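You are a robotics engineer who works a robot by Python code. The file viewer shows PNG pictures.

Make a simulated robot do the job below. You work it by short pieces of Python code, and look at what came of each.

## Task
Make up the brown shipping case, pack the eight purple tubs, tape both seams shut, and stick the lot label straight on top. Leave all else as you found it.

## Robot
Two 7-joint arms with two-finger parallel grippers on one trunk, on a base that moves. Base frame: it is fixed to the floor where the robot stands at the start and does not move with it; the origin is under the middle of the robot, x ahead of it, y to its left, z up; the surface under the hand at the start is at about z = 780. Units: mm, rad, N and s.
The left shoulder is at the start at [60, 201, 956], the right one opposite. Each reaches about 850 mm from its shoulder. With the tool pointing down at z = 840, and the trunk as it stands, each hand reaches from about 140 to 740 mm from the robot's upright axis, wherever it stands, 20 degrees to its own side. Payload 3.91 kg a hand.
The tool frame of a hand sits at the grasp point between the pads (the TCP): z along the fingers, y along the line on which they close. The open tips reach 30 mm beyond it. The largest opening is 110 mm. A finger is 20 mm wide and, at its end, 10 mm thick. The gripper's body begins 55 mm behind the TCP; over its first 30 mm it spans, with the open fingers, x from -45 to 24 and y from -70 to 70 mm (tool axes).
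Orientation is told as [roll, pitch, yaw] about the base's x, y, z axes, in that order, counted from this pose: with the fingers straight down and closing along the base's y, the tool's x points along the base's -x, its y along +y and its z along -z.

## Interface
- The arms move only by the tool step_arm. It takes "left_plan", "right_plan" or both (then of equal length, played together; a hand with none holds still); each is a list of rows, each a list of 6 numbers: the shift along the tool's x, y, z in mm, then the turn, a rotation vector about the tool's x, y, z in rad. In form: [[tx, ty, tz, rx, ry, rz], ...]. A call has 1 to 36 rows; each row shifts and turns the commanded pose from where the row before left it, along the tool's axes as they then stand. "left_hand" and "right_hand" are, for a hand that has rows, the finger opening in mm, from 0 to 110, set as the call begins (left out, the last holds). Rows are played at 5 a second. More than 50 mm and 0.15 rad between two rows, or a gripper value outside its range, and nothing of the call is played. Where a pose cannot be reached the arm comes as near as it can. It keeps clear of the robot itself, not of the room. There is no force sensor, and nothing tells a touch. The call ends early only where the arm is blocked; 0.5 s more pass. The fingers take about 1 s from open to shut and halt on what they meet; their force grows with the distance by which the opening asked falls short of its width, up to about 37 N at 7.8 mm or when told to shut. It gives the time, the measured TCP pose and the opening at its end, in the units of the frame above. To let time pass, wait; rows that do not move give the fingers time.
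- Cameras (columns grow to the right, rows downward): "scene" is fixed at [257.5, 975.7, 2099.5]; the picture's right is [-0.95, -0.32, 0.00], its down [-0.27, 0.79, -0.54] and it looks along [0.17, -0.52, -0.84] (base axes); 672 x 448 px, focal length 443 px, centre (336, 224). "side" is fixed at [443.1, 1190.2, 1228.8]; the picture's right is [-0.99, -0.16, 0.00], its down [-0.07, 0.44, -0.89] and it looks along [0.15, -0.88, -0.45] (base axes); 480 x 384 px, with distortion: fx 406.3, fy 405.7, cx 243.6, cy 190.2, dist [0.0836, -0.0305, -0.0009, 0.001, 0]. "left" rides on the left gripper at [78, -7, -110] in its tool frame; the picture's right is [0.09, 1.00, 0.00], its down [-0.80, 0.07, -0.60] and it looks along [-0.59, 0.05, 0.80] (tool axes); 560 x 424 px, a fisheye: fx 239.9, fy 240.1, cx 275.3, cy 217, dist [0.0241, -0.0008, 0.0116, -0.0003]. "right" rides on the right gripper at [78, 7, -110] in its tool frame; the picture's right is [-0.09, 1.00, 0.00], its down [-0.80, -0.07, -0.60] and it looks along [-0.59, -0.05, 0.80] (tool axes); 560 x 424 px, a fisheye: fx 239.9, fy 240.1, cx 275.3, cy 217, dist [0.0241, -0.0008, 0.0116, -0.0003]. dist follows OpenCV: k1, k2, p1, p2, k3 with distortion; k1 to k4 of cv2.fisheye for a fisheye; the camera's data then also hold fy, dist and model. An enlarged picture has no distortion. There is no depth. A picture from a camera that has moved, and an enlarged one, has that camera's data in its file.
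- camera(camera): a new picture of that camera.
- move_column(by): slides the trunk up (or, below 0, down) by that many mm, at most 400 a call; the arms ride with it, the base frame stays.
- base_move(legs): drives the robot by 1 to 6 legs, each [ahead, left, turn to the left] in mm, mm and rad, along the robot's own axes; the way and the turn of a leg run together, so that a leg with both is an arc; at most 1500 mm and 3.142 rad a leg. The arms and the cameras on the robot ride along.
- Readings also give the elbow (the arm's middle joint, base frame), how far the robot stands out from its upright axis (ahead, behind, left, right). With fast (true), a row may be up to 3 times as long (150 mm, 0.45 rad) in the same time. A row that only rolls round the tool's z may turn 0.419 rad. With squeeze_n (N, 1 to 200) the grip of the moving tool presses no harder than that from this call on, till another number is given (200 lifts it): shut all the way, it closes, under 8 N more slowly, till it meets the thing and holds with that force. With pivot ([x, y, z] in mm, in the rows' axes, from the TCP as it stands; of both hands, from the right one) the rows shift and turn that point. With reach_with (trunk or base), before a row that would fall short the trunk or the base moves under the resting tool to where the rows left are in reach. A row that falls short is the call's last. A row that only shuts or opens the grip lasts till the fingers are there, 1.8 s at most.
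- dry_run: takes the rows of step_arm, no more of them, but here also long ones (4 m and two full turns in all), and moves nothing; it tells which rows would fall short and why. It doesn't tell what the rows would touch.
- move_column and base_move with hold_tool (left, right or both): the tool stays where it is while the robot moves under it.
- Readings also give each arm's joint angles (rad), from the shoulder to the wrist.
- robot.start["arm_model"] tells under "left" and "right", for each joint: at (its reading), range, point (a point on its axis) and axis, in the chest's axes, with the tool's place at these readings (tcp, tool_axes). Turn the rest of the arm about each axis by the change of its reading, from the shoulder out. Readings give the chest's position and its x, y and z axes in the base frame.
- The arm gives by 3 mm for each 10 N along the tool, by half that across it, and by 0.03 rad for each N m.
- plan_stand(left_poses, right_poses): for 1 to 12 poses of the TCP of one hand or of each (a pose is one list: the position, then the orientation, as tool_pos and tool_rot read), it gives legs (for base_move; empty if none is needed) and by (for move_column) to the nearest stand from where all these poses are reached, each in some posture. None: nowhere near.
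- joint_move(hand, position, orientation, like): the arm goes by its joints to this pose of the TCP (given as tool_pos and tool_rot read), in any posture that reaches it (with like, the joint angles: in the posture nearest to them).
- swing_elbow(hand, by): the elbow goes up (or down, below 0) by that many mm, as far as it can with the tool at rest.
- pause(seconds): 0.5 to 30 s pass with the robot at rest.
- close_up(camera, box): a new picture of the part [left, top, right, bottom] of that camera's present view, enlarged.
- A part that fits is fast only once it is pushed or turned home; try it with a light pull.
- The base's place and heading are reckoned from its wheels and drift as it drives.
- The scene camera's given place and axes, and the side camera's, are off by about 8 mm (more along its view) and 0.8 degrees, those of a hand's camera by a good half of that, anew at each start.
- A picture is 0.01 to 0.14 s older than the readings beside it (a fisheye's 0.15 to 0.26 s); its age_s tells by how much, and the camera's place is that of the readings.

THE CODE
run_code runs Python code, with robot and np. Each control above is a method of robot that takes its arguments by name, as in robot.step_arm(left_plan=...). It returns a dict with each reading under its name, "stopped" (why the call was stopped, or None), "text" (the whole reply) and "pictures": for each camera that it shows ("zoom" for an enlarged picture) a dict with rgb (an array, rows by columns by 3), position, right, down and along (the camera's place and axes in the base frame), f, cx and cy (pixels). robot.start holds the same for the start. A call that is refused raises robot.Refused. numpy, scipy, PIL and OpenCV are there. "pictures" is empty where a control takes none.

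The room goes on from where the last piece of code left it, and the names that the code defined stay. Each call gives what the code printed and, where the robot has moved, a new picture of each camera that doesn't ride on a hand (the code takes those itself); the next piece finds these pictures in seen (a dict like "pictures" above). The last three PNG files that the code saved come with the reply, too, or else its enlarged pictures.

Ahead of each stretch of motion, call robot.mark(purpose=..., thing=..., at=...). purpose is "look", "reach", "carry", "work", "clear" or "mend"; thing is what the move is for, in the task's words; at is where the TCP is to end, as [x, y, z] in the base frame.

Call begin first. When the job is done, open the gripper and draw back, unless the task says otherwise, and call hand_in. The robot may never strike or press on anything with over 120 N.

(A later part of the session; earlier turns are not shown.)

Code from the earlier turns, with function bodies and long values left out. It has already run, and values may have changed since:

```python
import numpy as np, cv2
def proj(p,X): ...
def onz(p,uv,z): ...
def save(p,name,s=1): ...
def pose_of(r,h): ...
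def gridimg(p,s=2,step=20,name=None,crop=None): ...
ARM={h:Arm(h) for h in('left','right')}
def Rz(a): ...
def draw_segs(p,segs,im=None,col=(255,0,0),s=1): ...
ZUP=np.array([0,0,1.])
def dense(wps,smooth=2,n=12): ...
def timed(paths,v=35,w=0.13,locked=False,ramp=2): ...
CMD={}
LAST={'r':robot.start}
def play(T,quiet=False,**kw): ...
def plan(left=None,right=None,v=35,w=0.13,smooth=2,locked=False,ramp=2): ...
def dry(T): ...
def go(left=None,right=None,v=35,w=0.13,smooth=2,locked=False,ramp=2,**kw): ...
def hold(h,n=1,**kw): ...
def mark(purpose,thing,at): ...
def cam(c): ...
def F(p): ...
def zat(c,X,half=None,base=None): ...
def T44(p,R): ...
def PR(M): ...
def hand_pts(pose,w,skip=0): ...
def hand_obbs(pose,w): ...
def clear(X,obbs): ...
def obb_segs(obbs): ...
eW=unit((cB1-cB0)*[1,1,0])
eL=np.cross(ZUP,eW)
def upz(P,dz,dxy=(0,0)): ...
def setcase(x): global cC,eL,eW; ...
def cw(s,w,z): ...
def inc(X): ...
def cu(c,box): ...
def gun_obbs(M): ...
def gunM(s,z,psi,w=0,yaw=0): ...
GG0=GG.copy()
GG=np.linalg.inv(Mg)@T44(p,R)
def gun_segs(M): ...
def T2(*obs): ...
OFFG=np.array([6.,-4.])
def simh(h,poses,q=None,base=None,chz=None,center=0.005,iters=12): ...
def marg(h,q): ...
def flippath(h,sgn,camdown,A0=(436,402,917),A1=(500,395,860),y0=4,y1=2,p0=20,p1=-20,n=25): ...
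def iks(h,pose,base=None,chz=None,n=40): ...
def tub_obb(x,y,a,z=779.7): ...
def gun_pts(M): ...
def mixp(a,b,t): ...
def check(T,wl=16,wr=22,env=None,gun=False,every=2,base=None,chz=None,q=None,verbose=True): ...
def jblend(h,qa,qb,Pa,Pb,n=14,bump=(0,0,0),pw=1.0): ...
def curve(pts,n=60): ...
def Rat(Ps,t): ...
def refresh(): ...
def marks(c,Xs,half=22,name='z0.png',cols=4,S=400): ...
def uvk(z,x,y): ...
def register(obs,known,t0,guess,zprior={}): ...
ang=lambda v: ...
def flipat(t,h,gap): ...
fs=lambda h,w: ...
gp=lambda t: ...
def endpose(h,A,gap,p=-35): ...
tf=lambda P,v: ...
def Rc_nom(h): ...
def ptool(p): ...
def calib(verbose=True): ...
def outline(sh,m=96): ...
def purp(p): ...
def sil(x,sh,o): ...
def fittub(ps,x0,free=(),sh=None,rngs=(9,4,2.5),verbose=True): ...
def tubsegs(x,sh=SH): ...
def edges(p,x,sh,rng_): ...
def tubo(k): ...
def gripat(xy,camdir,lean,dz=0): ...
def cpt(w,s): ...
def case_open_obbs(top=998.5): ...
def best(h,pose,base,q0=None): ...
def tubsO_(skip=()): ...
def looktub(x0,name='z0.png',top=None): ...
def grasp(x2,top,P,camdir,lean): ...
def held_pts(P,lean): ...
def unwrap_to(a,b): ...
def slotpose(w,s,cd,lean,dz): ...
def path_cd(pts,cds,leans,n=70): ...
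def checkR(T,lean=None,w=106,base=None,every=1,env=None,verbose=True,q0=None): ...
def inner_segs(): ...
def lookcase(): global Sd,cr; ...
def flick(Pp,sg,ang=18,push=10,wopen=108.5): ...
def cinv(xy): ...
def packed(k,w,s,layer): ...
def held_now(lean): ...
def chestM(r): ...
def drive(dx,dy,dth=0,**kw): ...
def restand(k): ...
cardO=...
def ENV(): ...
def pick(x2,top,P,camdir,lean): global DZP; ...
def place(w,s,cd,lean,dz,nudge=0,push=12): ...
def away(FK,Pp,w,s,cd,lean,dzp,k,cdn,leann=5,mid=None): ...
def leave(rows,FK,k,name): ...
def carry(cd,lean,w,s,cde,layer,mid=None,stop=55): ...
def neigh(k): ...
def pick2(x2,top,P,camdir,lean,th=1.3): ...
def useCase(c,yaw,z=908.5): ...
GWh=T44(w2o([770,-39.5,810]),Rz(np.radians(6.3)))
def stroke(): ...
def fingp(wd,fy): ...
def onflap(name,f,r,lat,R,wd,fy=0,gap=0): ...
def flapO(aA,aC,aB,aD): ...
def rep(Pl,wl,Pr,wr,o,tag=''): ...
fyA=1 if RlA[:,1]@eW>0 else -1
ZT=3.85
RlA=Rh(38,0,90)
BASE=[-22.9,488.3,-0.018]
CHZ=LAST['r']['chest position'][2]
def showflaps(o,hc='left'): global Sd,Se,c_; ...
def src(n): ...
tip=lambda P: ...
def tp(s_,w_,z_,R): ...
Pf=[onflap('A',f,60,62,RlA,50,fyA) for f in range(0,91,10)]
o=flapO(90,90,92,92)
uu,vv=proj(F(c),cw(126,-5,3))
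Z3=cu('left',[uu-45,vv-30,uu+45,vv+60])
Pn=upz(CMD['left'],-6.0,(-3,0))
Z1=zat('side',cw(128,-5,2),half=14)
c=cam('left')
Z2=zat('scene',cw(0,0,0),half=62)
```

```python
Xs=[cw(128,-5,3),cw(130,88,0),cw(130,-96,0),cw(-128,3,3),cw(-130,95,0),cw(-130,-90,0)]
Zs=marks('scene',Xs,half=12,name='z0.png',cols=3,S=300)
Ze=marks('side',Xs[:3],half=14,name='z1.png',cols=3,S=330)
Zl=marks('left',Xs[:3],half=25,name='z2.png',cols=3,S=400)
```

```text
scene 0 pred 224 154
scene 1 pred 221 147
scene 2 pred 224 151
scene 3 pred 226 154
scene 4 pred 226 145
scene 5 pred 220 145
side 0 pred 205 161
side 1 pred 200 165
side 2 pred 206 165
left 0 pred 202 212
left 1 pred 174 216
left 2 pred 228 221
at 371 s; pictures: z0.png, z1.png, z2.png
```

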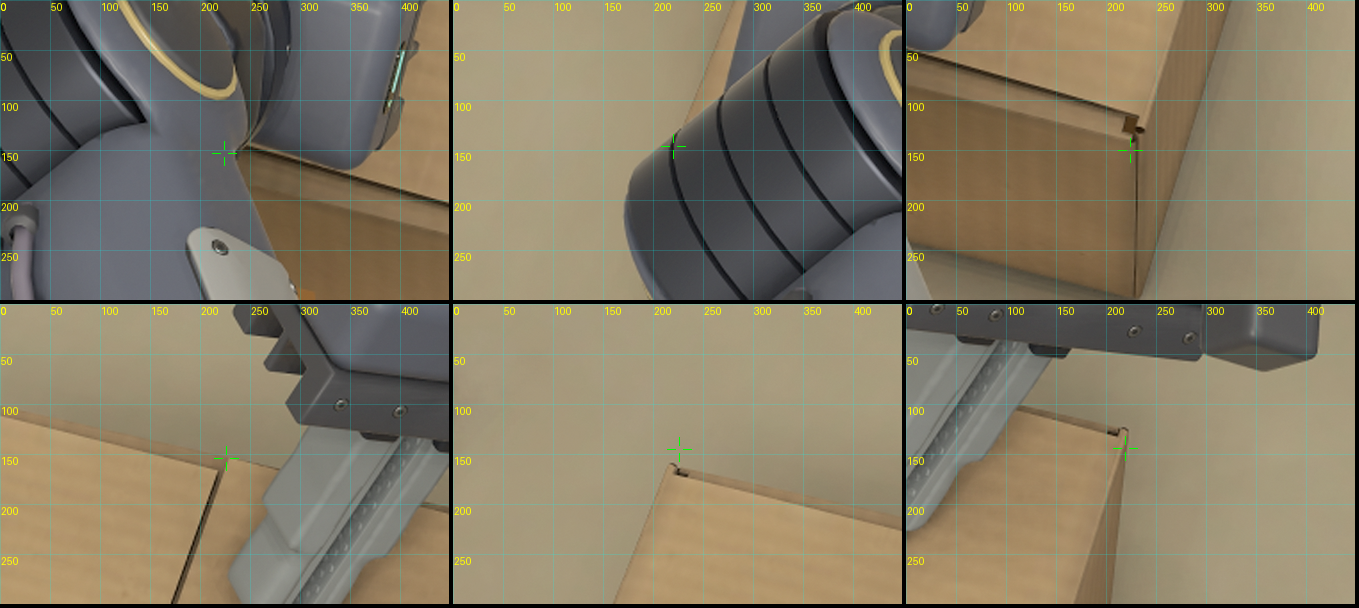

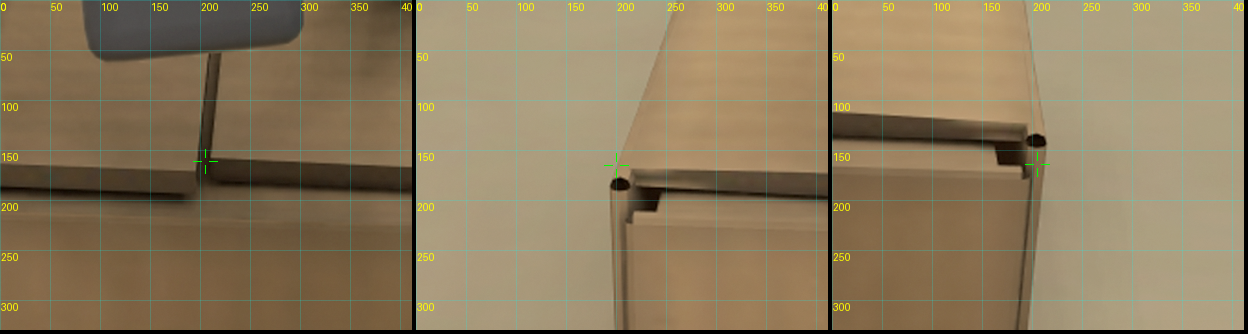

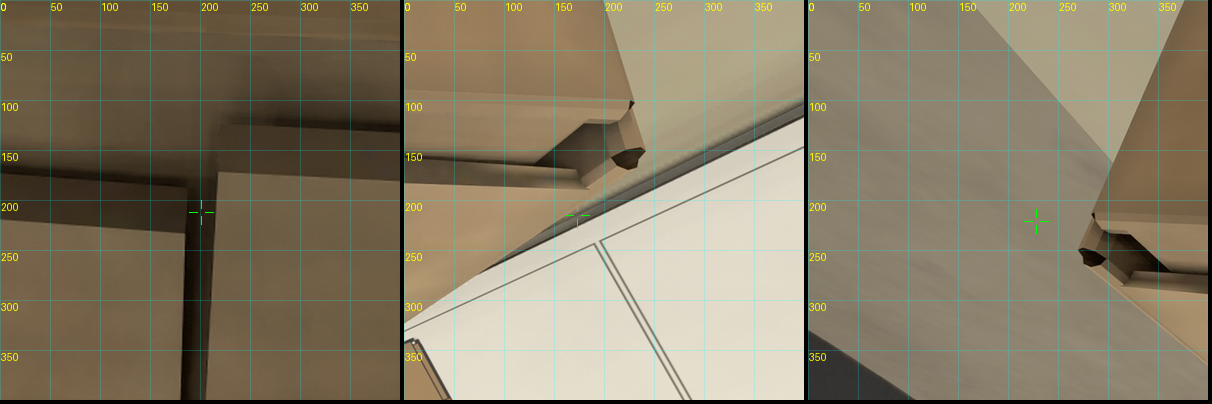

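```python
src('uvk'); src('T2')
pr=lambda n,X:print(n,np.round(X,1),inc(X).round(1))
a=T2((Ze[0],uvk(Ze[0],195,171)),(Zl[0],uvk(Zl[0],218,171))); print(a)
b=T2((Ze[0],uvk(Ze[0],210,158)),(Zl[0],uvk(Zl[0],185,233))); print(b)
c1=T2((Ze[1],uvk(Ze[1],203,184)),(Zl[1],uvk(Zl[1],224,158))); print(c1)
c2=T2((Ze[2],uvk(Ze[2],204,141)),(Zl[2],uvk(Zl[2],283,257)),(Zs[2],uvk(Zs[2],234,130))); print(c2)
```

```text
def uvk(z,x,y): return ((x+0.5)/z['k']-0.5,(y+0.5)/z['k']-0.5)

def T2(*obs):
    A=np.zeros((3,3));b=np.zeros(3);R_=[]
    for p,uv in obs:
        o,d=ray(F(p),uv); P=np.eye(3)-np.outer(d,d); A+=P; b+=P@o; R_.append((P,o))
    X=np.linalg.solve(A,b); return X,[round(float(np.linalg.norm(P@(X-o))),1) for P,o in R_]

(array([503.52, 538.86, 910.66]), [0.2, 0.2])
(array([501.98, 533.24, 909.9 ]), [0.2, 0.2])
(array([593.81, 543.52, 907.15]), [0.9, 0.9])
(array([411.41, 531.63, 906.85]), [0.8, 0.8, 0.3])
at 371 s; pictures: none, as the robot has not moved
```

```python
cFRx=onz(F(Zs[4]),uvk(Zs[4],219,161),907.2); cNRx=onz(F(Zs[5]),uvk(Zs[5],218,125),907.2)
sF=onz(F(Zs[3]),uvk(Zs[3],218,167),910.5); sN=onz(F(Zs[3]),uvk(Zs[3],226,154),910.5)
print(cFRx.round(1),cNRx.round(1),sF.round(1),sN.round(1))
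cs=np.array([c1[0],c2[0],cNRx,cFRx]); print(cs.mean(0).round(1))
ang=lambda v:np.degrees(np.arctan2(v[1],v[0]))
print('far side',ang(c1[0]-cFRx)-90,'near side',ang(c2[0]-cNRx)-90,'left end',ang(c1[0]-c2[0]),'right end',ang(cFRx-cNRx),'seam',ang(a[0]-sF)-90,ang(b[0]-sN)-90)
print([round(np.linalg.norm(cs[i]-cs[(i+1)%4]),1) for i in range(4)])
Zr=marks('right',[cNRx,c2[0],a[0],c1[0]],half=22,name='z0.png',cols=4,S=330)
save(cam('right'),'z1.png',1.6)
```

```text
[601.4 282.8 907.2] [418.7 271.6 907.2] [510.3 284.5 910.5] [509.5 279.5 910.5]
[506.3 407.4 907.1]
far side 1.6713781028417287 near side 1.5952521450917203 left end 3.7311852667441845 right end 3.527385996982858 seam 1.5186156315691193 1.68723462345271
[np.float64(182.8), np.float64(260.2), np.float64(183.1), np.float64(260.8)]
right 0 pred 175 160
right 1 pred 236 -739
right 2 pred 171 71
right 3 pred 145 187
at 371 s; pictures: z0.png, z1.png
```

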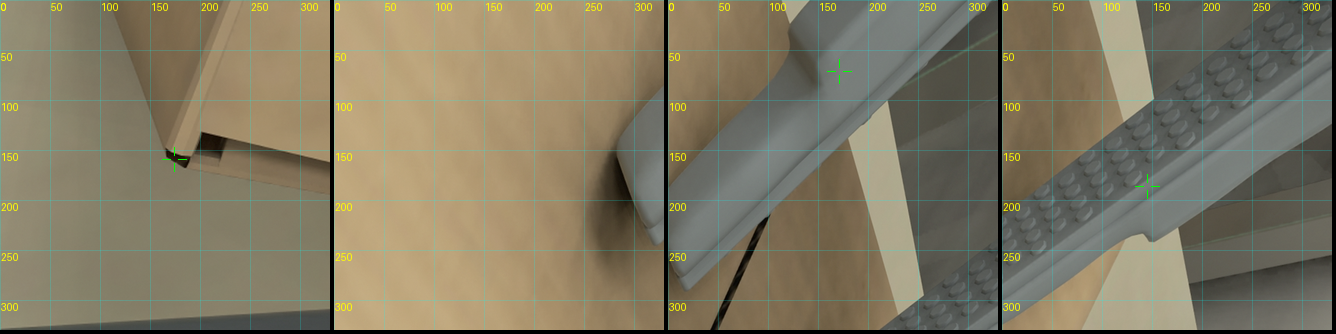

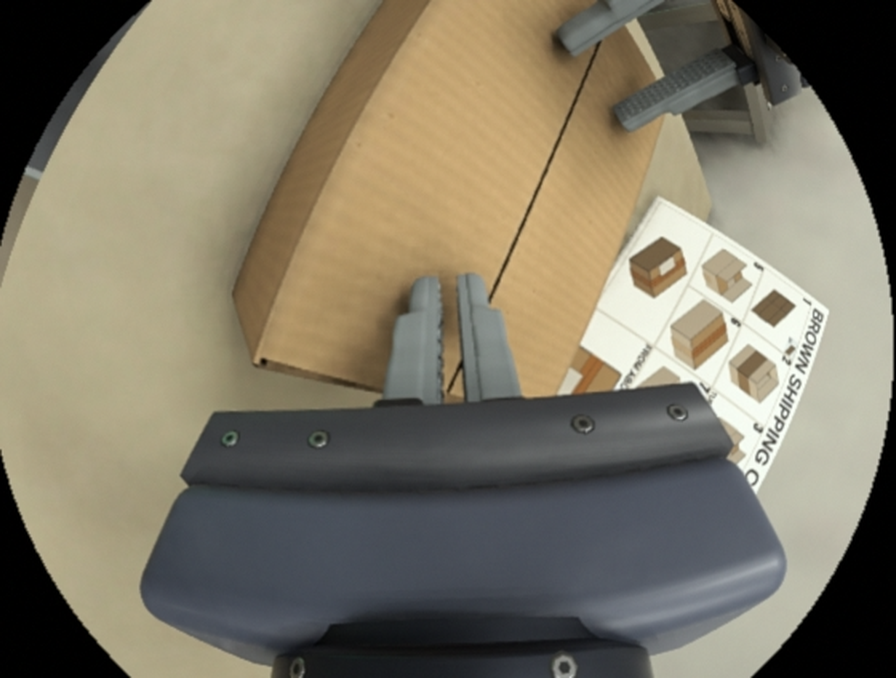

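```python
useCase((506.3,407.4),1.6,906.8)
print(np.round(GWh,3)); print(np.round(GG0,3)); print(np.round(GG,3)); print(OFFG)
GWn=T44(np.array([771.1,-34.8,810.0]),Rz(np.radians(6.3)))
f_=lambda M,*v:(M@np.array([*v,1.]))[:3]
print(f_(GWn,-104.5,61,0).round(1))
Sd=zat('scene',f_(GWn,-130,30,0),half=50); Se=zat('side',f_(GWn,-100,30,0),half=50)
draw_segs(F(Sd),gun_segs(GWn)+obb_segs(gun_obbs(GWn)[3:4]),s=2).save('z0.png'); draw_segs(F(Se),gun_segs(GWn)+obb_segs(gun_obbs(GWn)[3:4]),s=2).save('z1.png')
Pg=PR(GWn@GG0); print(Pg[0].round(1),Pg[1].round(2))
for o_ in iks('right',Pg,BASE,CHZ)[:6]: print(o_[0].round(2),round(marg('right',o_[0]),2),o_[3][3].round())
print(ARM['right'].lim)
```

```text
[[  0.99  -0.11   0.   772.95]
 [  0.11   0.99   0.   -41.42]
 [  0.     0.     1.   810.  ]
 [  0.     0.     0.     1.  ]]
[[   0.71   -0.01    0.7  -207.52]
 [  -0.01   -1.     -0.     31.85]
 [   0.7    -0.     -0.71   10.03]
 [   0.      0.      0.      1.  ]]
[[   0.73   -0.      0.69 -213.01]
 [   0.     -1.      0.     31.36]
 [   0.69   -0.     -0.73    9.  ]
 [   0.      0.      0.      1.  ]]
[ 6. -4.]
[660.5  14.4 810. ]
[561.3 -25.9 820. ] [[ 0.71  0.1   0.7 ]
 [ 0.07 -0.99  0.07]
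 [ 0.71 -0.   -0.71]]
[ 0.56  0.91 -0.25  1.32  1.33  0.49  1.15] 1.15 [ 254.   78. 1203.]
[0.93 0.93 0.39 1.32 0.38 0.24 1.74] 1.13 [ 189.    9. 1171.]
[ 0.42  0.95 -0.5   1.32 -1.62 -0.63 -2.03] 0.97 [ 281.  109. 1202.]
[ 0.15  1.19 -1.09  1.32 -1.23 -0.98 -1.96] 0.87 [ 340.  192. 1158.]
[ 1.28  1.24  1.17  1.32  1.8  -0.5  -0.21] 0.82 [ 119.  -41. 1055.]
[ 1.14  1.05  0.81  1.32 -0.78  0.29  2.64] 0.36 [ 148.  -25. 1121.]
[[-2.25  2.25]
 [-1.47  2.06]
 [-2.57  2.57]
 [ 0.03  2.65]
 [-2.86  2.86]
 [-2.01  2.01]
 [-3.    3.  ]]
at 371 s; pictures: z0.png, z1.png
```

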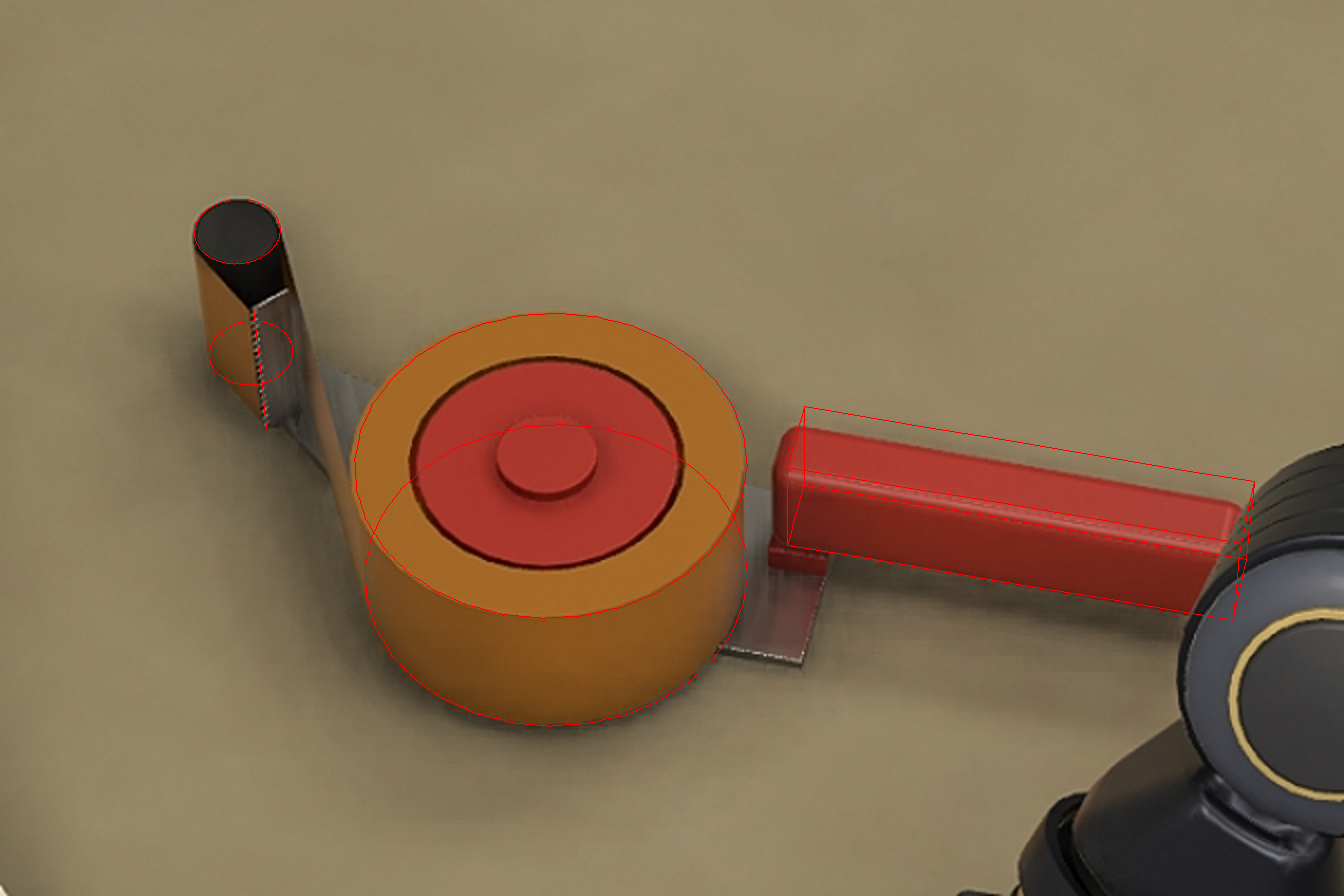

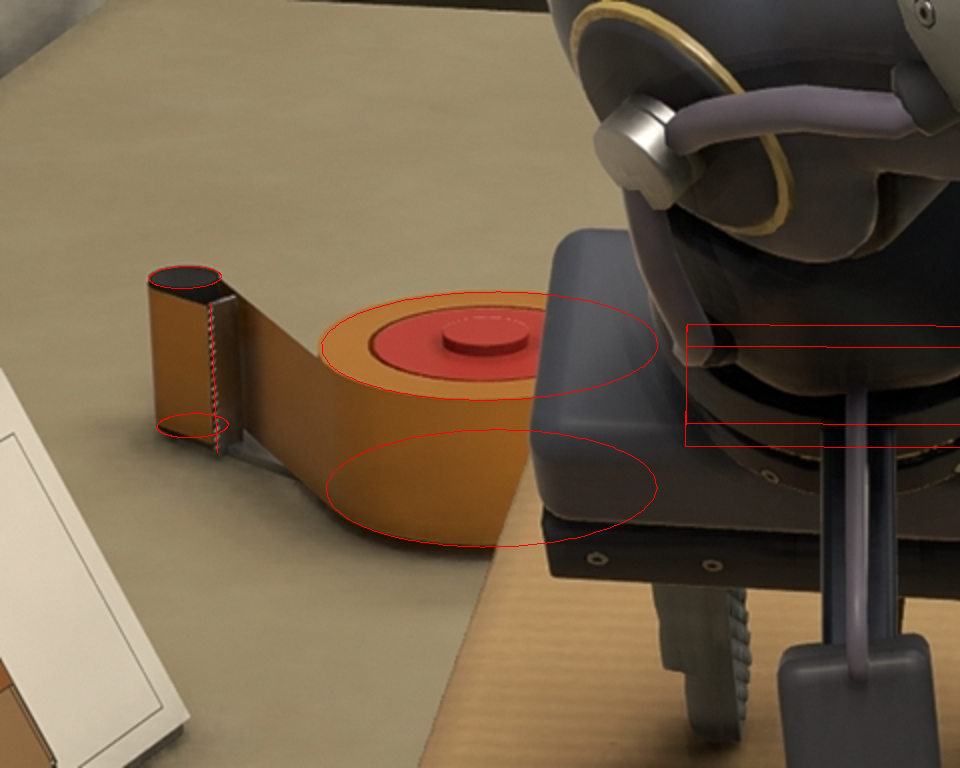

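```python
GGsave=GG.copy(); GG=GG0.copy(); Gi=np.linalg.inv(GG)
closedO=[(T44(cC,np.stack([eW,eL,ZUP],1)),(-93.5,93.5,-133,133,-127,ZT))]
print(type(cardO),len(cardO))
St=stroke()
Pg=PR(GWn@GG0)
for q0 in iks('right',St[0],BASE,CHZ)[:6]:
    D_=timed({'right':dense(St,0,6)},v=20,w=0.08,ramp=1)['right']; O_=simh('right',D_,q0[0],BASE,CHZ)
    print(q0[0].round(2),'->',O_[-1][0].round(2),'min marg %.2f maxerr %.1f'%(min(marg('right',o_[0]) for o_ in O_),max(o_[1] for o_ in O_)))
for P_ in St: print(P_[0].round(),inc((T44(*P_)@Gi)[:3,3]).round(),round(clear(gun_pts(T44(*P_)@Gi),hand_obbs(CMD['left'],50))),round(clear(hand_pts(P_,21),hand_obbs(CMD['left'],50))))
```

```text
<class 'list'> 2
[-0.86  0.63 -1.53  1.85 -1.79 -0.81  1.79] -> [-1.36  2.06 -2.35  1.16 -1.76 -1.45  3.  ] min marg 0.00 maxerr 34.7
[ 1.13  0.32  1.1   1.85 -0.7   0.42  0.22] -> [-0.81  1.12  0.32  1.16 -1.44  1.49  1.17] min marg 0.30 maxerr 0.0
[-0.16  0.19 -0.43  1.85  0.43  0.36 -0.72] -> [-1.33  1.22 -0.71  1.16 -0.54  1.04  0.86] min marg 0.61 maxerr 0.0
[ 0.65  0.2   0.49  1.85 -0.13  0.34 -0.25] -> [-0.92  1.1   0.11  1.16 -1.28  1.38  1.14] min marg 0.39 maxerr 0.0
[ 1.29  0.82  1.68  1.85  1.71 -0.9  -2.49] -> [-0.7   1.17  0.54  1.16  1.53 -1.6  -1.97] min marg 0.22 maxerr 0.0
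[-1.84 -0.62 -1.63  1.85 -1.23  0.69  0.58] -> [-2.25 -1.47 -1.88  1.81 -1.31  2.01  2.69] min marg 0.00 maxerr 544.7
[ 504.  172. 1072.] [-175.    0.  -36.] 221 284
[ 503.  210. 1050.] [-137.    0.  -58.] 188 241
[ 503.  213. 1083.] [-137.    0.  -26.] 181 249
[ 502.  214. 1108.] [-140.   -0.   -2.] 182 257
[ 501.  231. 1122.] [-137.   -0.    9.] 180 247
[ 500.  264. 1131.] [-126.    0.   15.] 168 221
[ 499.  312. 1131.] [-100.   -0.   14.] 141 179
[ 497.  377. 1128.] [-60.   0.  14.] 100 125
[ 495.  442. 1122.] [-20.   0.  13.] 59 63
[ 494.  500. 1116.] [20. -0. 12.] 19 11
[ 492.  557. 1108.] [60.  0. 12.] -12 -13
[ 490.  624. 1095.] [105.   0.  10.] -33 -34
[ 489.  654. 1091.] [126.   0.  13.] -23 -30
[ 489.  675. 1081.] [138.   0.  10.] -22 -13
[ 489.  682. 1065.] [139.  -0.  -2.] -22 2
[ 489.  681. 1041.] [138.   0. -26.] -27 13
[ 489.  678. 1011.] [138.   0. -58.] -27 8
[ 490.  641. 1049.] [144.   0. -48.] -24 -20
at 371 s; pictures: none, as the robot has not moved
```

```python
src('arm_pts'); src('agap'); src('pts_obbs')
tableO=[(np.eye(4),(262,1050,-590,810,740,779.7))]
GUNO=gun_obbs(GWn)
Pg=PR(GWn@GG0); Ppre=(Pg[0]-Pg[1][:,2]*70,Pg[1])
qa=np.array(LAST['r']['right_joint angles']); Pl=upz(CMD['right'],45,(-8,-20)); qa=simh('right',[Pl],qa)[0][0]
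qb=simh('right',[Ppre],[0.73,0.91,-0.03,1.25,1.03,0.44,1.32])[0][0]; print(qa.round(2),qb.round(2))
JB=jblend('right',qa,qb,Pl,Ppre,n=10,bump=(0,0,35))
T1=plan(right=JB+[Pg],v=38,w=0.14,smooth=1)
env=closedO+tableO+GUNO+cardO
O_=check(T1,50,50,env=env,every=1)
for P_ in T1['right']: print(P_[0].round(),end=' ')
```

```text
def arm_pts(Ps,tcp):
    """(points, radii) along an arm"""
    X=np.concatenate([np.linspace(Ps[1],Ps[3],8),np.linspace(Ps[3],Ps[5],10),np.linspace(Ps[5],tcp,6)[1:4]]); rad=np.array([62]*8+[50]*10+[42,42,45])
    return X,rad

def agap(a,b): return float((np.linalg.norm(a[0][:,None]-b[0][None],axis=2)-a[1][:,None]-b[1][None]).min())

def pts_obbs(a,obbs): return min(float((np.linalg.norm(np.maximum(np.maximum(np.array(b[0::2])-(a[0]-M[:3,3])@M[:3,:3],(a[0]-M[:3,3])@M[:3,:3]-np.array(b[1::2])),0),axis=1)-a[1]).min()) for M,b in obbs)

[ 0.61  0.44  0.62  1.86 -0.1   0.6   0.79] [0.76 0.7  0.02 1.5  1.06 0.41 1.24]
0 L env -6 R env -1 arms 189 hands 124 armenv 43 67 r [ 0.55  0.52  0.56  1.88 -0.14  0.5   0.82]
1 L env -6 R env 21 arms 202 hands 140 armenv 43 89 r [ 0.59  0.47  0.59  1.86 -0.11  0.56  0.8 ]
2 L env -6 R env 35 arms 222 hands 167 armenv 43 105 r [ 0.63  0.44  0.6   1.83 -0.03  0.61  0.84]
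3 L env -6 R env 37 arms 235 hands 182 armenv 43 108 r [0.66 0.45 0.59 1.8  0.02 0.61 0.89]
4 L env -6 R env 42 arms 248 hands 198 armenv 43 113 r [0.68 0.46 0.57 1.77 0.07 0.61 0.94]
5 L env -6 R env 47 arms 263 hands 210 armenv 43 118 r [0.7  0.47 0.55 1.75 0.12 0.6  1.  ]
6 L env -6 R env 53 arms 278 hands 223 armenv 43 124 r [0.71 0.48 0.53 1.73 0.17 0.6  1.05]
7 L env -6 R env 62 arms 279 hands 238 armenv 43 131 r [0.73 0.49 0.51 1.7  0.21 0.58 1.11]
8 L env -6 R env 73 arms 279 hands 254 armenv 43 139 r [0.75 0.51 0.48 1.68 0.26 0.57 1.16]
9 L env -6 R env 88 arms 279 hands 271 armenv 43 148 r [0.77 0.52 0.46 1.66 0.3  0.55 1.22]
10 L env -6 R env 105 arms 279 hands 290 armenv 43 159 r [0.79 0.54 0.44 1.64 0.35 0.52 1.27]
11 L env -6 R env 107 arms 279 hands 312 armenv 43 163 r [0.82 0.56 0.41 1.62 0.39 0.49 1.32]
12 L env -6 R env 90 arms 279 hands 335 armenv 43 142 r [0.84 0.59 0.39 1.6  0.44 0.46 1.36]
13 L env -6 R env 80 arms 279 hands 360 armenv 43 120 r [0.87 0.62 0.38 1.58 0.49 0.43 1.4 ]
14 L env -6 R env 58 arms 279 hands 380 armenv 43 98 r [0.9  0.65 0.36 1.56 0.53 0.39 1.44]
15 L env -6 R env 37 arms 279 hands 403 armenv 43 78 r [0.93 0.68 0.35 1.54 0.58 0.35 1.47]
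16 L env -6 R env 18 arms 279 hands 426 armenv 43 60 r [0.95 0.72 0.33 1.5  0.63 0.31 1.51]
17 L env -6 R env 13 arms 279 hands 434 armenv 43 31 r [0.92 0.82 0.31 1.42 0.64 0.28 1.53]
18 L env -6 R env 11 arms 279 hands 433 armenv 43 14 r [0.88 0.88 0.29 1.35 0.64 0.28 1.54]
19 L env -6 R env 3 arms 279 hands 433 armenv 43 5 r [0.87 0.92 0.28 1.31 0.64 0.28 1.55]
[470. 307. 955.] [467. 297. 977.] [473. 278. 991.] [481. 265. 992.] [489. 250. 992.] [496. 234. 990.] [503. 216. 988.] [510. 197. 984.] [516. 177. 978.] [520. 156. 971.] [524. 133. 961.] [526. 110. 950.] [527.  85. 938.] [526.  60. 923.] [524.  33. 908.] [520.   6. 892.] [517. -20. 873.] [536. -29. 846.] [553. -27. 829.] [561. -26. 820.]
at 371 s; pictures: none, as the robot has not moved
```

```python
Ppre=(Pg[0]-Pg[1][:,2]*55+[0,0,12],Pg[1])
qb=simh('right',[Ppre],qb)[0][0]
JB=jblend('right',qa,qb,Pl,Ppre,n=10,bump=(0,-20,55),pw=1.8)
T1=plan(right=JB,v=42,w=0.148,smooth=1); print(len(T1['right']),[round(clear(hand_pts(P_,60),env)) for P_ in T1['right']])
mark('reach','tape gun',Pg[0])
play(T1,right_hand=60,squeeze_n=200)
c=cam('right'); draw_segs(F(c),gun_segs(GWn)+obb_segs(gun_obbs(GWn)[3:4]),s=2).save('z0.png')
Z1=zat('side',cw(128,-5,2),half=14); gridimg(Z1,1,20,'z1.png')
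```

```text
17 [-2, 21, 27, 28, 34, 43, 58, 76, 96, 118, 124, 113, 100, 75, 47, 28, 23]
left pos [507.3 488.1 939.7] err [ 4.4 -0.9  5.6] rot err [ 0.   -0.01  0.01] w 49.8 q [ 0.39  1.04  0.94  1.51 -0.63  0.86 -0.96] elbow [ 309.  846. 1178.]
right pos [520.7 -24.4 869.6] err [-2.   5.5 -1.4] rot err [ 0. -0. -0.] w 59.9 q [0.97 0.73 0.36 1.51 0.6  0.28 1.57] elbow [ 152.   23. 1230.]
t 375.5 base [-24.5, 489.5, -0.017] chest [-22.3, 486.8, 1054.2]
at 376 s; pictures: scene, side, z0.png, z1.png
```

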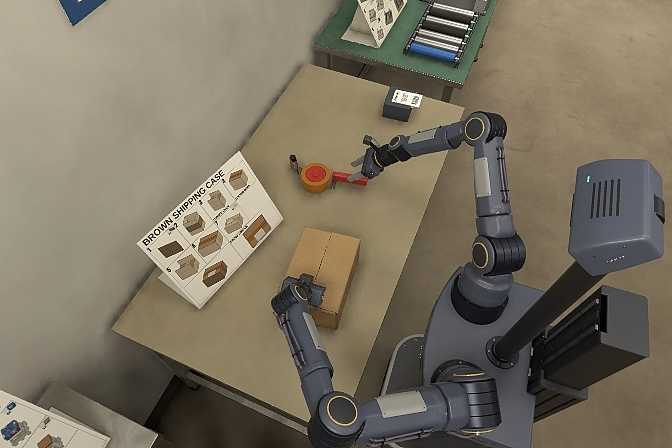

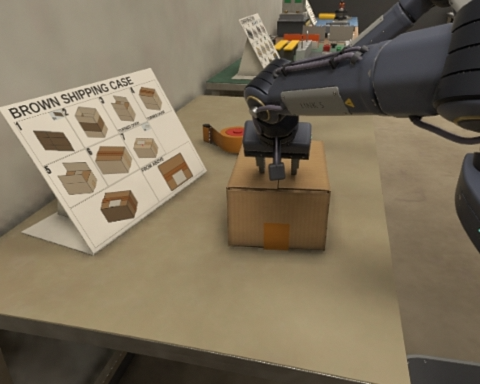

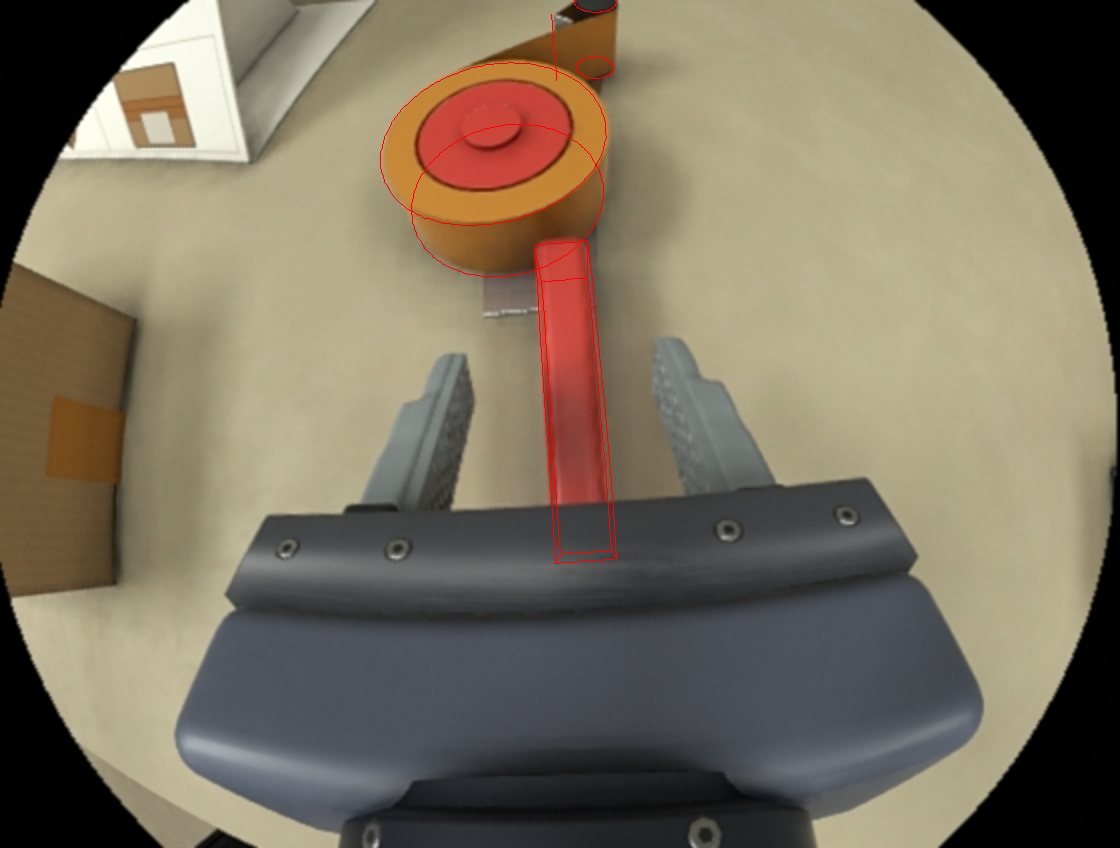

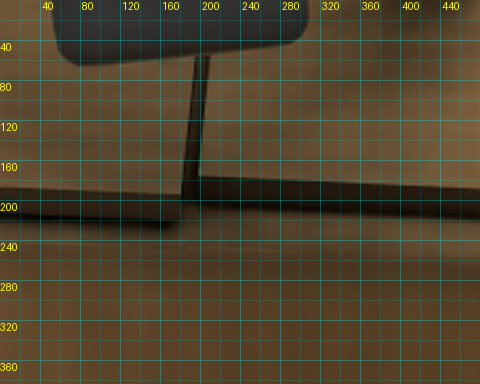

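```python
Pg2=(Pg[0]+[1,-2,0.5],Pg[1])
go(right=[Pg2],v=25)
print((pose_of(LAST['r'],'right')[0]-Pg[0]).round(1))
hold('right',1,right_hand=0)
c=cam('right'); Mt=T44(*pose_of(LAST['r'],'right')); print((np.linalg.inv(GWn)@Mt).round(3))
draw_segs(F(c),gun_segs(Mt@Gi)+obb_segs(gun_obbs(Mt@Gi)[3:4]),s=2).save('z0.png')
```

```text
left pos [507.3 488.1 939.7] err [ 4.4 -0.9  5.6] rot err [ 0.   -0.    0.01] w 49.6 q [ 0.39  1.04  0.94  1.51 -0.63  0.86 -0.96] elbow [ 311.  848. 1176.]
right pos [559.7 -24.1 817.9] err [-2.6  3.8 -2.6] rot err [0.01 0.   0.  ] w 59.9 q [0.9  0.91 0.33 1.34 0.59 0.25 1.57] elbow [ 190.   14. 1179.]
t 376.7 base [-24.5, 489.5, -0.017] chest [-22.1, 486.7, 1054.2]
[-1.6  1.8 -2.1]
left pos [507.3 488.1 939.7] err [ 4.4 -0.9  5.6] rot err [ 0.   -0.    0.01] w 49.6 q [ 0.39  1.04  0.94  1.51 -0.63  0.86 -0.96] elbow [ 311.  848. 1176.]
right pos [557.6 -25.1 818.6] err [-4.7  2.8 -1.9] rot err [ 0.   -0.01 -0.  ] w 21.9 q [0.91 0.91 0.34 1.35 0.59 0.24 1.55] elbow [ 190.   17. 1177.]
t 377.9 base [-24.5, 489.5, -0.017] chest [-22.2, 486.7, 1054.2]
[[   0.7    -0.01    0.71 -211.15]
 [  -0.01   -1.     -0.01   33.07]
 [   0.71   -0.     -0.7     8.6 ]
 [   0.      0.      0.      1.  ]]
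at 378 s; pictures: scene, side, z0.png
```

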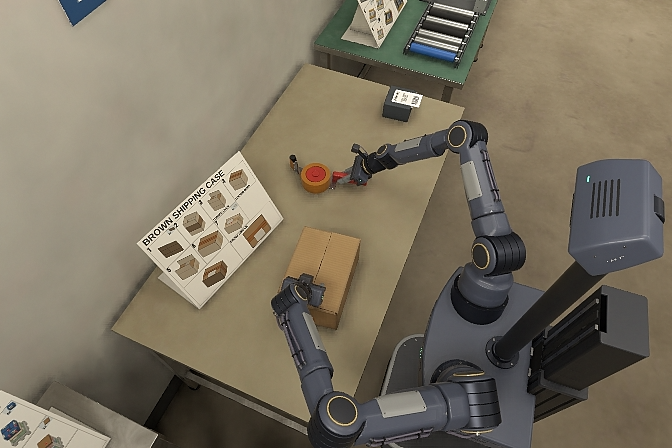

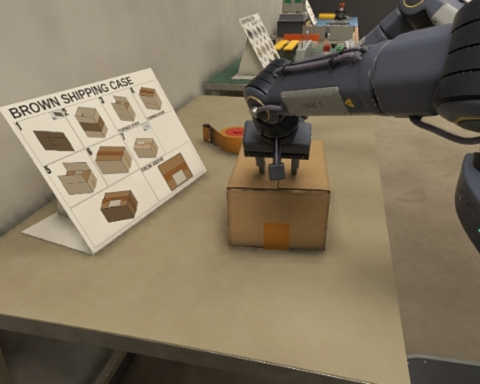

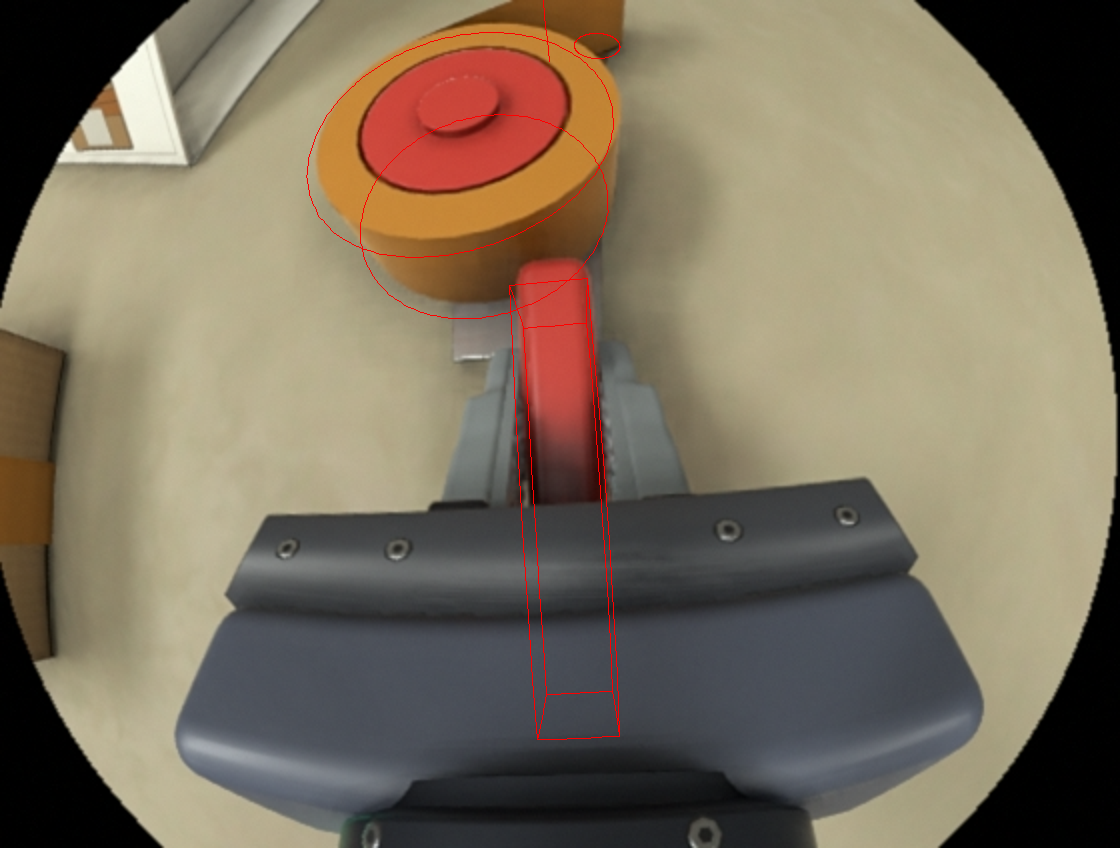

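```python
GG=np.linalg.inv(GWn)@Mt; Gi=np.linalg.inv(GG); GRIP2=Mt.copy(); GRIP2cmd=CMD['right']
draw_segs(F(c),gun_segs(Mt@Gi)+obb_segs(gun_obbs(Mt@Gi)[3:4]),s=2).save('z0.png')
M0=gunM(-170,-52,98,0,2.0); Ps0=PR(M0@GG)
Pl=upz(CMD['right'],70,(-10,0)); qa=simh('right',[Pl])[0][0]
for qg in ([-0.16,0.19,-0.43,1.85,0.43,0.36,-0.72],[0.65,0.2,0.49,1.85,-0.13,0.34,-0.25]):
    qb=simh('right',[Ps0],qg,iters=40)[0][0]; print(qa.round(2),qb.round(2))
    JB=jblend('right',qa,qb,Pl,Ps0,n=12,bump=(0,-20,50))
    T1=plan(right=JB,v=36,w=0.13,smooth=1)
    O_=check(T1,50,22,env=closedO+tableO+cardO,gun=True,every=2)
    print([inc((T44(*P_)@Gi)[:3,3]).round().tolist() for P_ in T1['right'][::2]])
```

```text
[0.81 0.74 0.21 1.38 0.59 0.36 1.69] [-0.12  0.21 -0.4   1.85  0.46  0.36 -0.76]
0 L env -6 R env 24 arms 279 hands 434 armenv 43 66 gun 12 zmin 791 gunL 414 r [0.86 0.88 0.28 1.32 0.59 0.29 1.6 ]
2 L env -6 R env 82 arms 279 hands 429 armenv 43 124 gun 68 zmin 848 gunL 401 r [0.8  0.74 0.21 1.38 0.57 0.36 1.65]
4 L env -6 R env 111 arms 279 hands 414 armenv 43 157 gun 85 zmin 865 gunL 366 r [0.75 0.67 0.19 1.41 0.47 0.39 1.55]
6 L env -6 R env 134 arms 279 hands 403 armenv 43 184 gun 82 zmin 871 gunL 327 r [0.7  0.61 0.19 1.43 0.37 0.41 1.43]
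8 L env -6 R env 157 arms 279 hands 392 armenv 43 209 gun 58 zmin 874 gunL 295 r [0.67 0.56 0.2  1.44 0.27 0.43 1.31]
10 L env -6 R env 180 arms 279 hands 370 armenv 43 233 gun 49 zmin 877 gunL 273 r [0.65 0.51 0.22 1.47 0.18 0.46 1.17]
12 L env -6 R env 200 arms 279 hands 354 armenv 43 237 gun 66 zmin 877 gunL 264 r [0.63 0.46 0.25 1.49 0.1  0.47 1.02]
14 L env -6 R env 212 arms 279 hands 343 armenv 43 235 gun 51 zmin 878 gunL 230 r [0.63 0.42 0.29 1.52 0.02 0.48 0.86]
16 L env -6 R env 207 arms 279 hands 330 armenv 43 232 gun 17 zmin 878 gunL 203 r [ 0.63  0.38  0.34  1.56 -0.04  0.48  0.69]
18 L env -6 R env 198 arms 279 hands 320 armenv 43 226 gun 4 zmin 879 gunL 181 r [ 0.64  0.34  0.39  1.61 -0.1   0.46  0.51]
20 L env -6 R env 184 arms 279 hands 316 armenv 43 219 gun -9 zmin 876 gunL 179 r [ 0.66  0.3   0.45  1.67 -0.15  0.44  0.33]
22 L env -6 R env 170 arms 279 hands 306 armenv 43 209 gun -1 zmin 864 gunL 192 r [ 0.69  0.27  0.51  1.74 -0.2   0.4   0.14]
24 L env -6 R env 155 arms 279 hands 286 armenv 43 198 gun 15 zmin 851 gunL 212 r [ 0.73  0.25  0.58  1.81 -0.23  0.36 -0.06]
26 L env -6 R env 147 arms 279 hands 279 armenv 43 192 gun 23 zmin 845 gunL 218 r [ 0.75  0.23  0.61  1.85 -0.25  0.34 -0.16]
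[[-452.0, 255.0, -84.0], [-438.0, 250.0, -25.0], [-384.0, 250.0, 5.0], [-331.0, 244.0, 24.0], [-283.0, 228.0, 36.0], [-240.0, 206.0, 42.0], [-205.0, 179.0, 41.0], [-179.0, 148.0, 35.0], [-161.0, 115.0, 24.0], [-151.0, 83.0, 9.0], [-149.0, 53.0, -8.0], [-154.0, 28.0, -25.0], [-164.0, 8.0, -41.0], [-170.0, -0.0, -48.0]]
[0.81 0.74 0.21 1.38 0.59 0.36 1.69] [ 0.64  0.22  0.48  1.85 -0.14  0.33 -0.25]
0 L env -6 R env 24 arms 279 hands 434 armenv 43 66 gun 12 zmin 791 gunL 414 r [0.86 0.88 0.28 1.32 0.59 0.29 1.6 ]
2 L env -6 R env 82 arms 279 hands 431 armenv 43 125 gun 70 zmin 849 gunL 402 r [0.81 0.74 0.22 1.38 0.57 0.36 1.65]
4 L env -6 R env 116 arms 279 hands 420 armenv 43 161 gun 94 zmin 874 gunL 370 r [0.78 0.66 0.22 1.41 0.48 0.4  1.53]
6 L env -6 R env 144 arms 279 hands 413 armenv 43 192 gun 93 zmin 885 gunL 332 r [0.77 0.6  0.24 1.43 0.4  0.43 1.39]
8 L env -6 R env 169 arms 279 hands 406 armenv 43 219 gun 72 zmin 892 gunL 300 r [0.76 0.54 0.28 1.45 0.32 0.46 1.24]
10 L env -6 R env 192 arms 279 hands 385 armenv 43 242 gun 66 zmin 894 gunL 279 r [0.75 0.49 0.32 1.47 0.24 0.48 1.08]
12 L env -6 R env 211 arms 279 hands 369 armenv 43 252 gun 82 zmin 894 gunL 269 r [0.76 0.44 0.36 1.5  0.17 0.49 0.92]
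14 L env -6 R env 222 arms 279 hands 358 armenv 43 248 gun 61 zmin 891 gunL 232 r [0.76 0.4  0.41 1.53 0.11 0.5  0.75]
16 L env -6 R env 214 arms 279 hands 344 armenv 43 242 gun 30 zmin 888 gunL 203 r [0.77 0.36 0.46 1.58 0.05 0.49 0.57]
18 L env -6 R env 204 arms 279 hands 331 armenv 43 233 gun 8 zmin 885 gunL 180 r [ 0.78  0.33  0.51  1.63 -0.01  0.47  0.4 ]
20 L env -6 R env 188 arms 279 hands 324 armenv 43 223 gun -6 zmin 882 gunL 176 r [ 0.79  0.3   0.56  1.69 -0.08  0.44  0.23]
22 L env -6 R env 172 arms 279 hands 310 armenv 43 211 gun -2 zmin 867 gunL 190 r [ 0.79  0.27  0.6   1.75 -0.15  0.4   0.07]
24 L env -6 R env 155 arms 279 hands 288 armenv 43 198 gun 14 zmin 851 gunL 211 r [ 0.78  0.25  0.63  1.81 -0.23  0.36 -0.07]
26 L env -6 R env 147 arms 279 hands 279 armenv 43 192 gun 23 zmin 845 gunL 218 r [ 0.77  0.24  0.64  1.85 -0.28  0.34 -0.14]
[[-452.0, 255.0, -84.0], [-440.0, 249.0, -24.0], [-390.0, 247.0, 14.0], [-338.0, 238.0, 40.0], [-290.0, 221.0, 56.0], [-246.0, 197.0, 64.0], [-210.0, 169.0, 63.0], [-181.0, 138.0, 54.0], [-161.0, 106.0, 40.0], [-150.0, 76.0, 20.0], [-147.0, 48.0, -1.0], [-152.0, 24.0, -22.0], [-163.0, 7.0, -41.0], [-170.0, 0.0, -48.0]]
at 378 s; pictures: z0.png
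```

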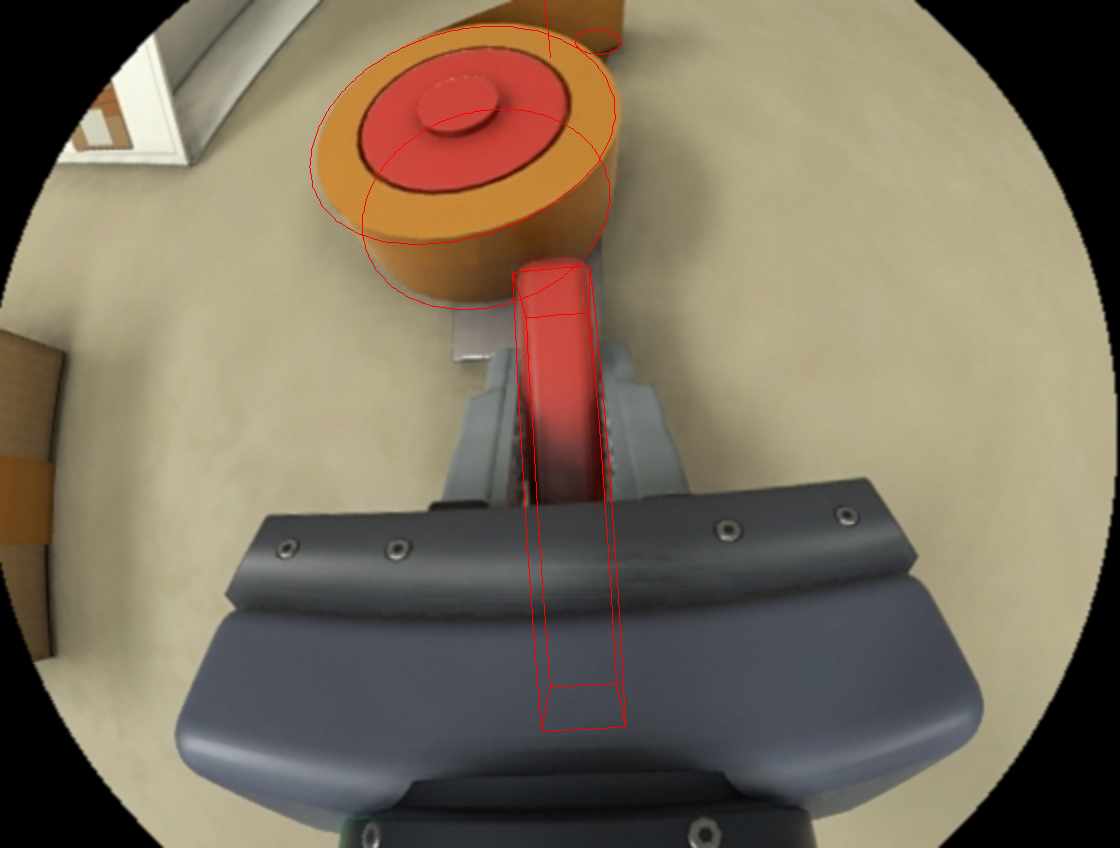

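```python
qb=simh('right',[Ps0],[0.65,0.2,0.49,1.85,-0.13,0.34,-0.25],iters=40)[0][0]
JB=jblend('right',qa,qb,Pl,Ps0,n=14)
r0=inc((T44(*Pl)@Gi)[:3,3]); print(r0.round())
RP=curve([cw(*r0),cw(-390,222,-10),cw(-300,150,-8),cw(-230,70,-24),cw(-190,15,-42),(T44(*Ps0)@Gi)[:3,3]],n=24)
rollerT=Gi[:3,3]
WPc=[]
for i,X in enumerate(RP):
    R_=Rat(JB,i/(len(RP)-1)); WPc.append((X-R_@rollerT,R_))
T1=plan(right=WPc,v=36,w=0.135,smooth=1); print(len(T1['right']))
O_=check(T1,50,22,env=closedO+tableO+cardO,gun=True,every=2)
dry(T1);
```

```text
[-452.  247.  -26.]
27
0 L env -6 R env 24 arms 279 hands 434 armenv 43 65 gun 11 zmin 791 gunL 414 r [0.86 0.89 0.28 1.32 0.59 0.29 1.6 ]
2 L env -6 R env 80 arms 279 hands 435 armenv 43 122 gun 68 zmin 847 gunL 407 r [0.82 0.74 0.22 1.38 0.58 0.36 1.66]
4 L env -6 R env 88 arms 279 hands 442 armenv 43 133 gun 67 zmin 846 gunL 392 r [0.88 0.72 0.27 1.37 0.5  0.4  1.45]
6 L env -6 R env 94 arms 279 hands 453 armenv 43 142 gun 57 zmin 837 gunL 373 r [0.92 0.71 0.32 1.35 0.42 0.45 1.25]
8 L env -6 R env 104 arms 279 hands 452 armenv 43 153 gun 47 zmin 827 gunL 365 r [0.96 0.71 0.37 1.32 0.34 0.49 1.05]
10 L env -6 R env 119 arms 279 hands 446 armenv 43 169 gun 43 zmin 822 gunL 364 r [0.99 0.69 0.42 1.3  0.27 0.53 0.86]
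12 L env -6 R env 140 arms 279 hands 441 armenv 43 190 gun 43 zmin 823 gunL 352 r [0.99 0.66 0.47 1.3  0.2  0.57 0.69]
14 L env -6 R env 163 arms 279 hands 437 armenv 43 213 gun 48 zmin 827 gunL 324 r [0.99 0.63 0.51 1.31 0.13 0.59 0.52]
16 L env -6 R env 184 arms 279 hands 424 armenv 43 234 gun 54 zmin 834 gunL 296 r [0.99 0.58 0.56 1.35 0.06 0.58 0.36]
18 L env -6 R env 203 arms 279 hands 405 armenv 43 254 gun 64 zmin 843 gunL 271 r [ 0.98  0.52  0.6   1.42 -0.    0.56  0.2 ]
20 L env -6 R env 222 arms 279 hands 385 armenv 43 256 gun 63 zmin 856 gunL 253 r [ 0.97  0.45  0.65  1.52 -0.07  0.52  0.07]
22 L env -6 R env 198 arms 279 hands 355 armenv 43 233 gun 49 zmin 853 gunL 242 r [ 0.95  0.37  0.7   1.64 -0.13  0.46 -0.05]
24 L env -6 R env 164 arms 279 hands 305 armenv 43 205 gun 34 zmin 847 gunL 232 r [ 0.88  0.28  0.71  1.78 -0.23  0.38 -0.12]
26 L env -6 R env 147 arms 279 hands 279 armenv 43 192 gun 23 zmin 845 gunL 218 r [ 0.8   0.24  0.68  1.85 -0.31  0.34 -0.11]
27 rows; every row is in reach
at 378 s; pictures: scene, side
```

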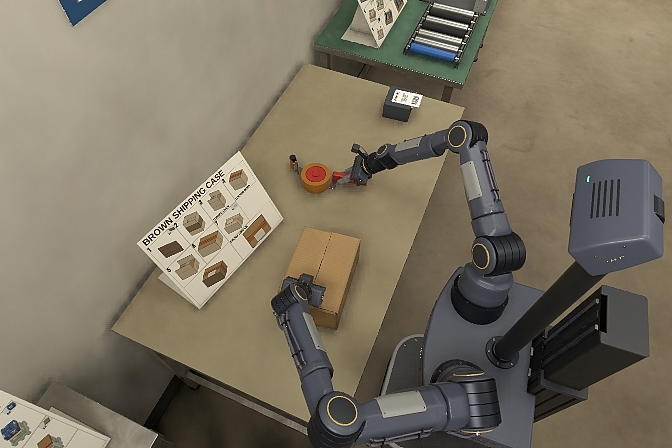

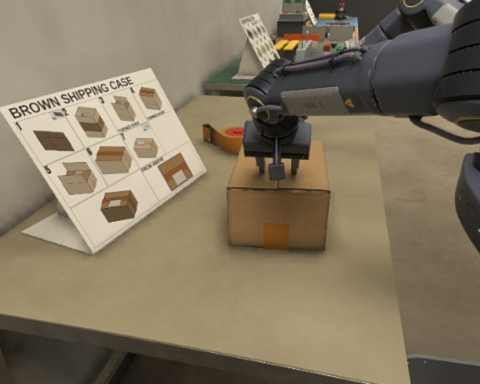

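```python
mark('carry','tape gun',Ps0[0])
play(T1)
Mt=T44(*pose_of(LAST['r'],'right')); Mg=Mt@Gi
c=cam('right'); draw_segs(F(c),gun_segs(Mg)+obb_segs(closedO),s=2).save('z0.png')
Sd=zat('scene',f_(Mg,-70,30,0),half=45); draw_segs(F(Sd),gun_segs(Mg)+obb_segs(closedO),s=2).save('z1.png')
Se=zat('side',f_(Mg,-100,30,0),half=50); draw_segs(F(Se),gun_segs(Mg),s=2).save('z2.png')
```

```text
left pos [507.3 488.1 939.7] err [ 4.4 -0.9  5.6] rot err [-0.   -0.    0.01] w 49.6 q [ 0.39  1.04  0.93  1.51 -0.63  0.85 -0.96] elbow [ 312.  849. 1177.]
right pos [ 503.2  176.9 1063.6] err [-3.2  2.   0.5] rot err [ 0.   -0.01 -0.  ] w 21.9 q [ 0.89  0.24  0.79  1.87 -0.4   0.33 -0.02] elbow [  82.  111. 1345.]
t 384.0 base [-24.5, 489.5, -0.017] chest [-23.1, 487.5, 1056.7]
at 384 s; pictures: scene, side, z0.png, z1.png, z2.png
```

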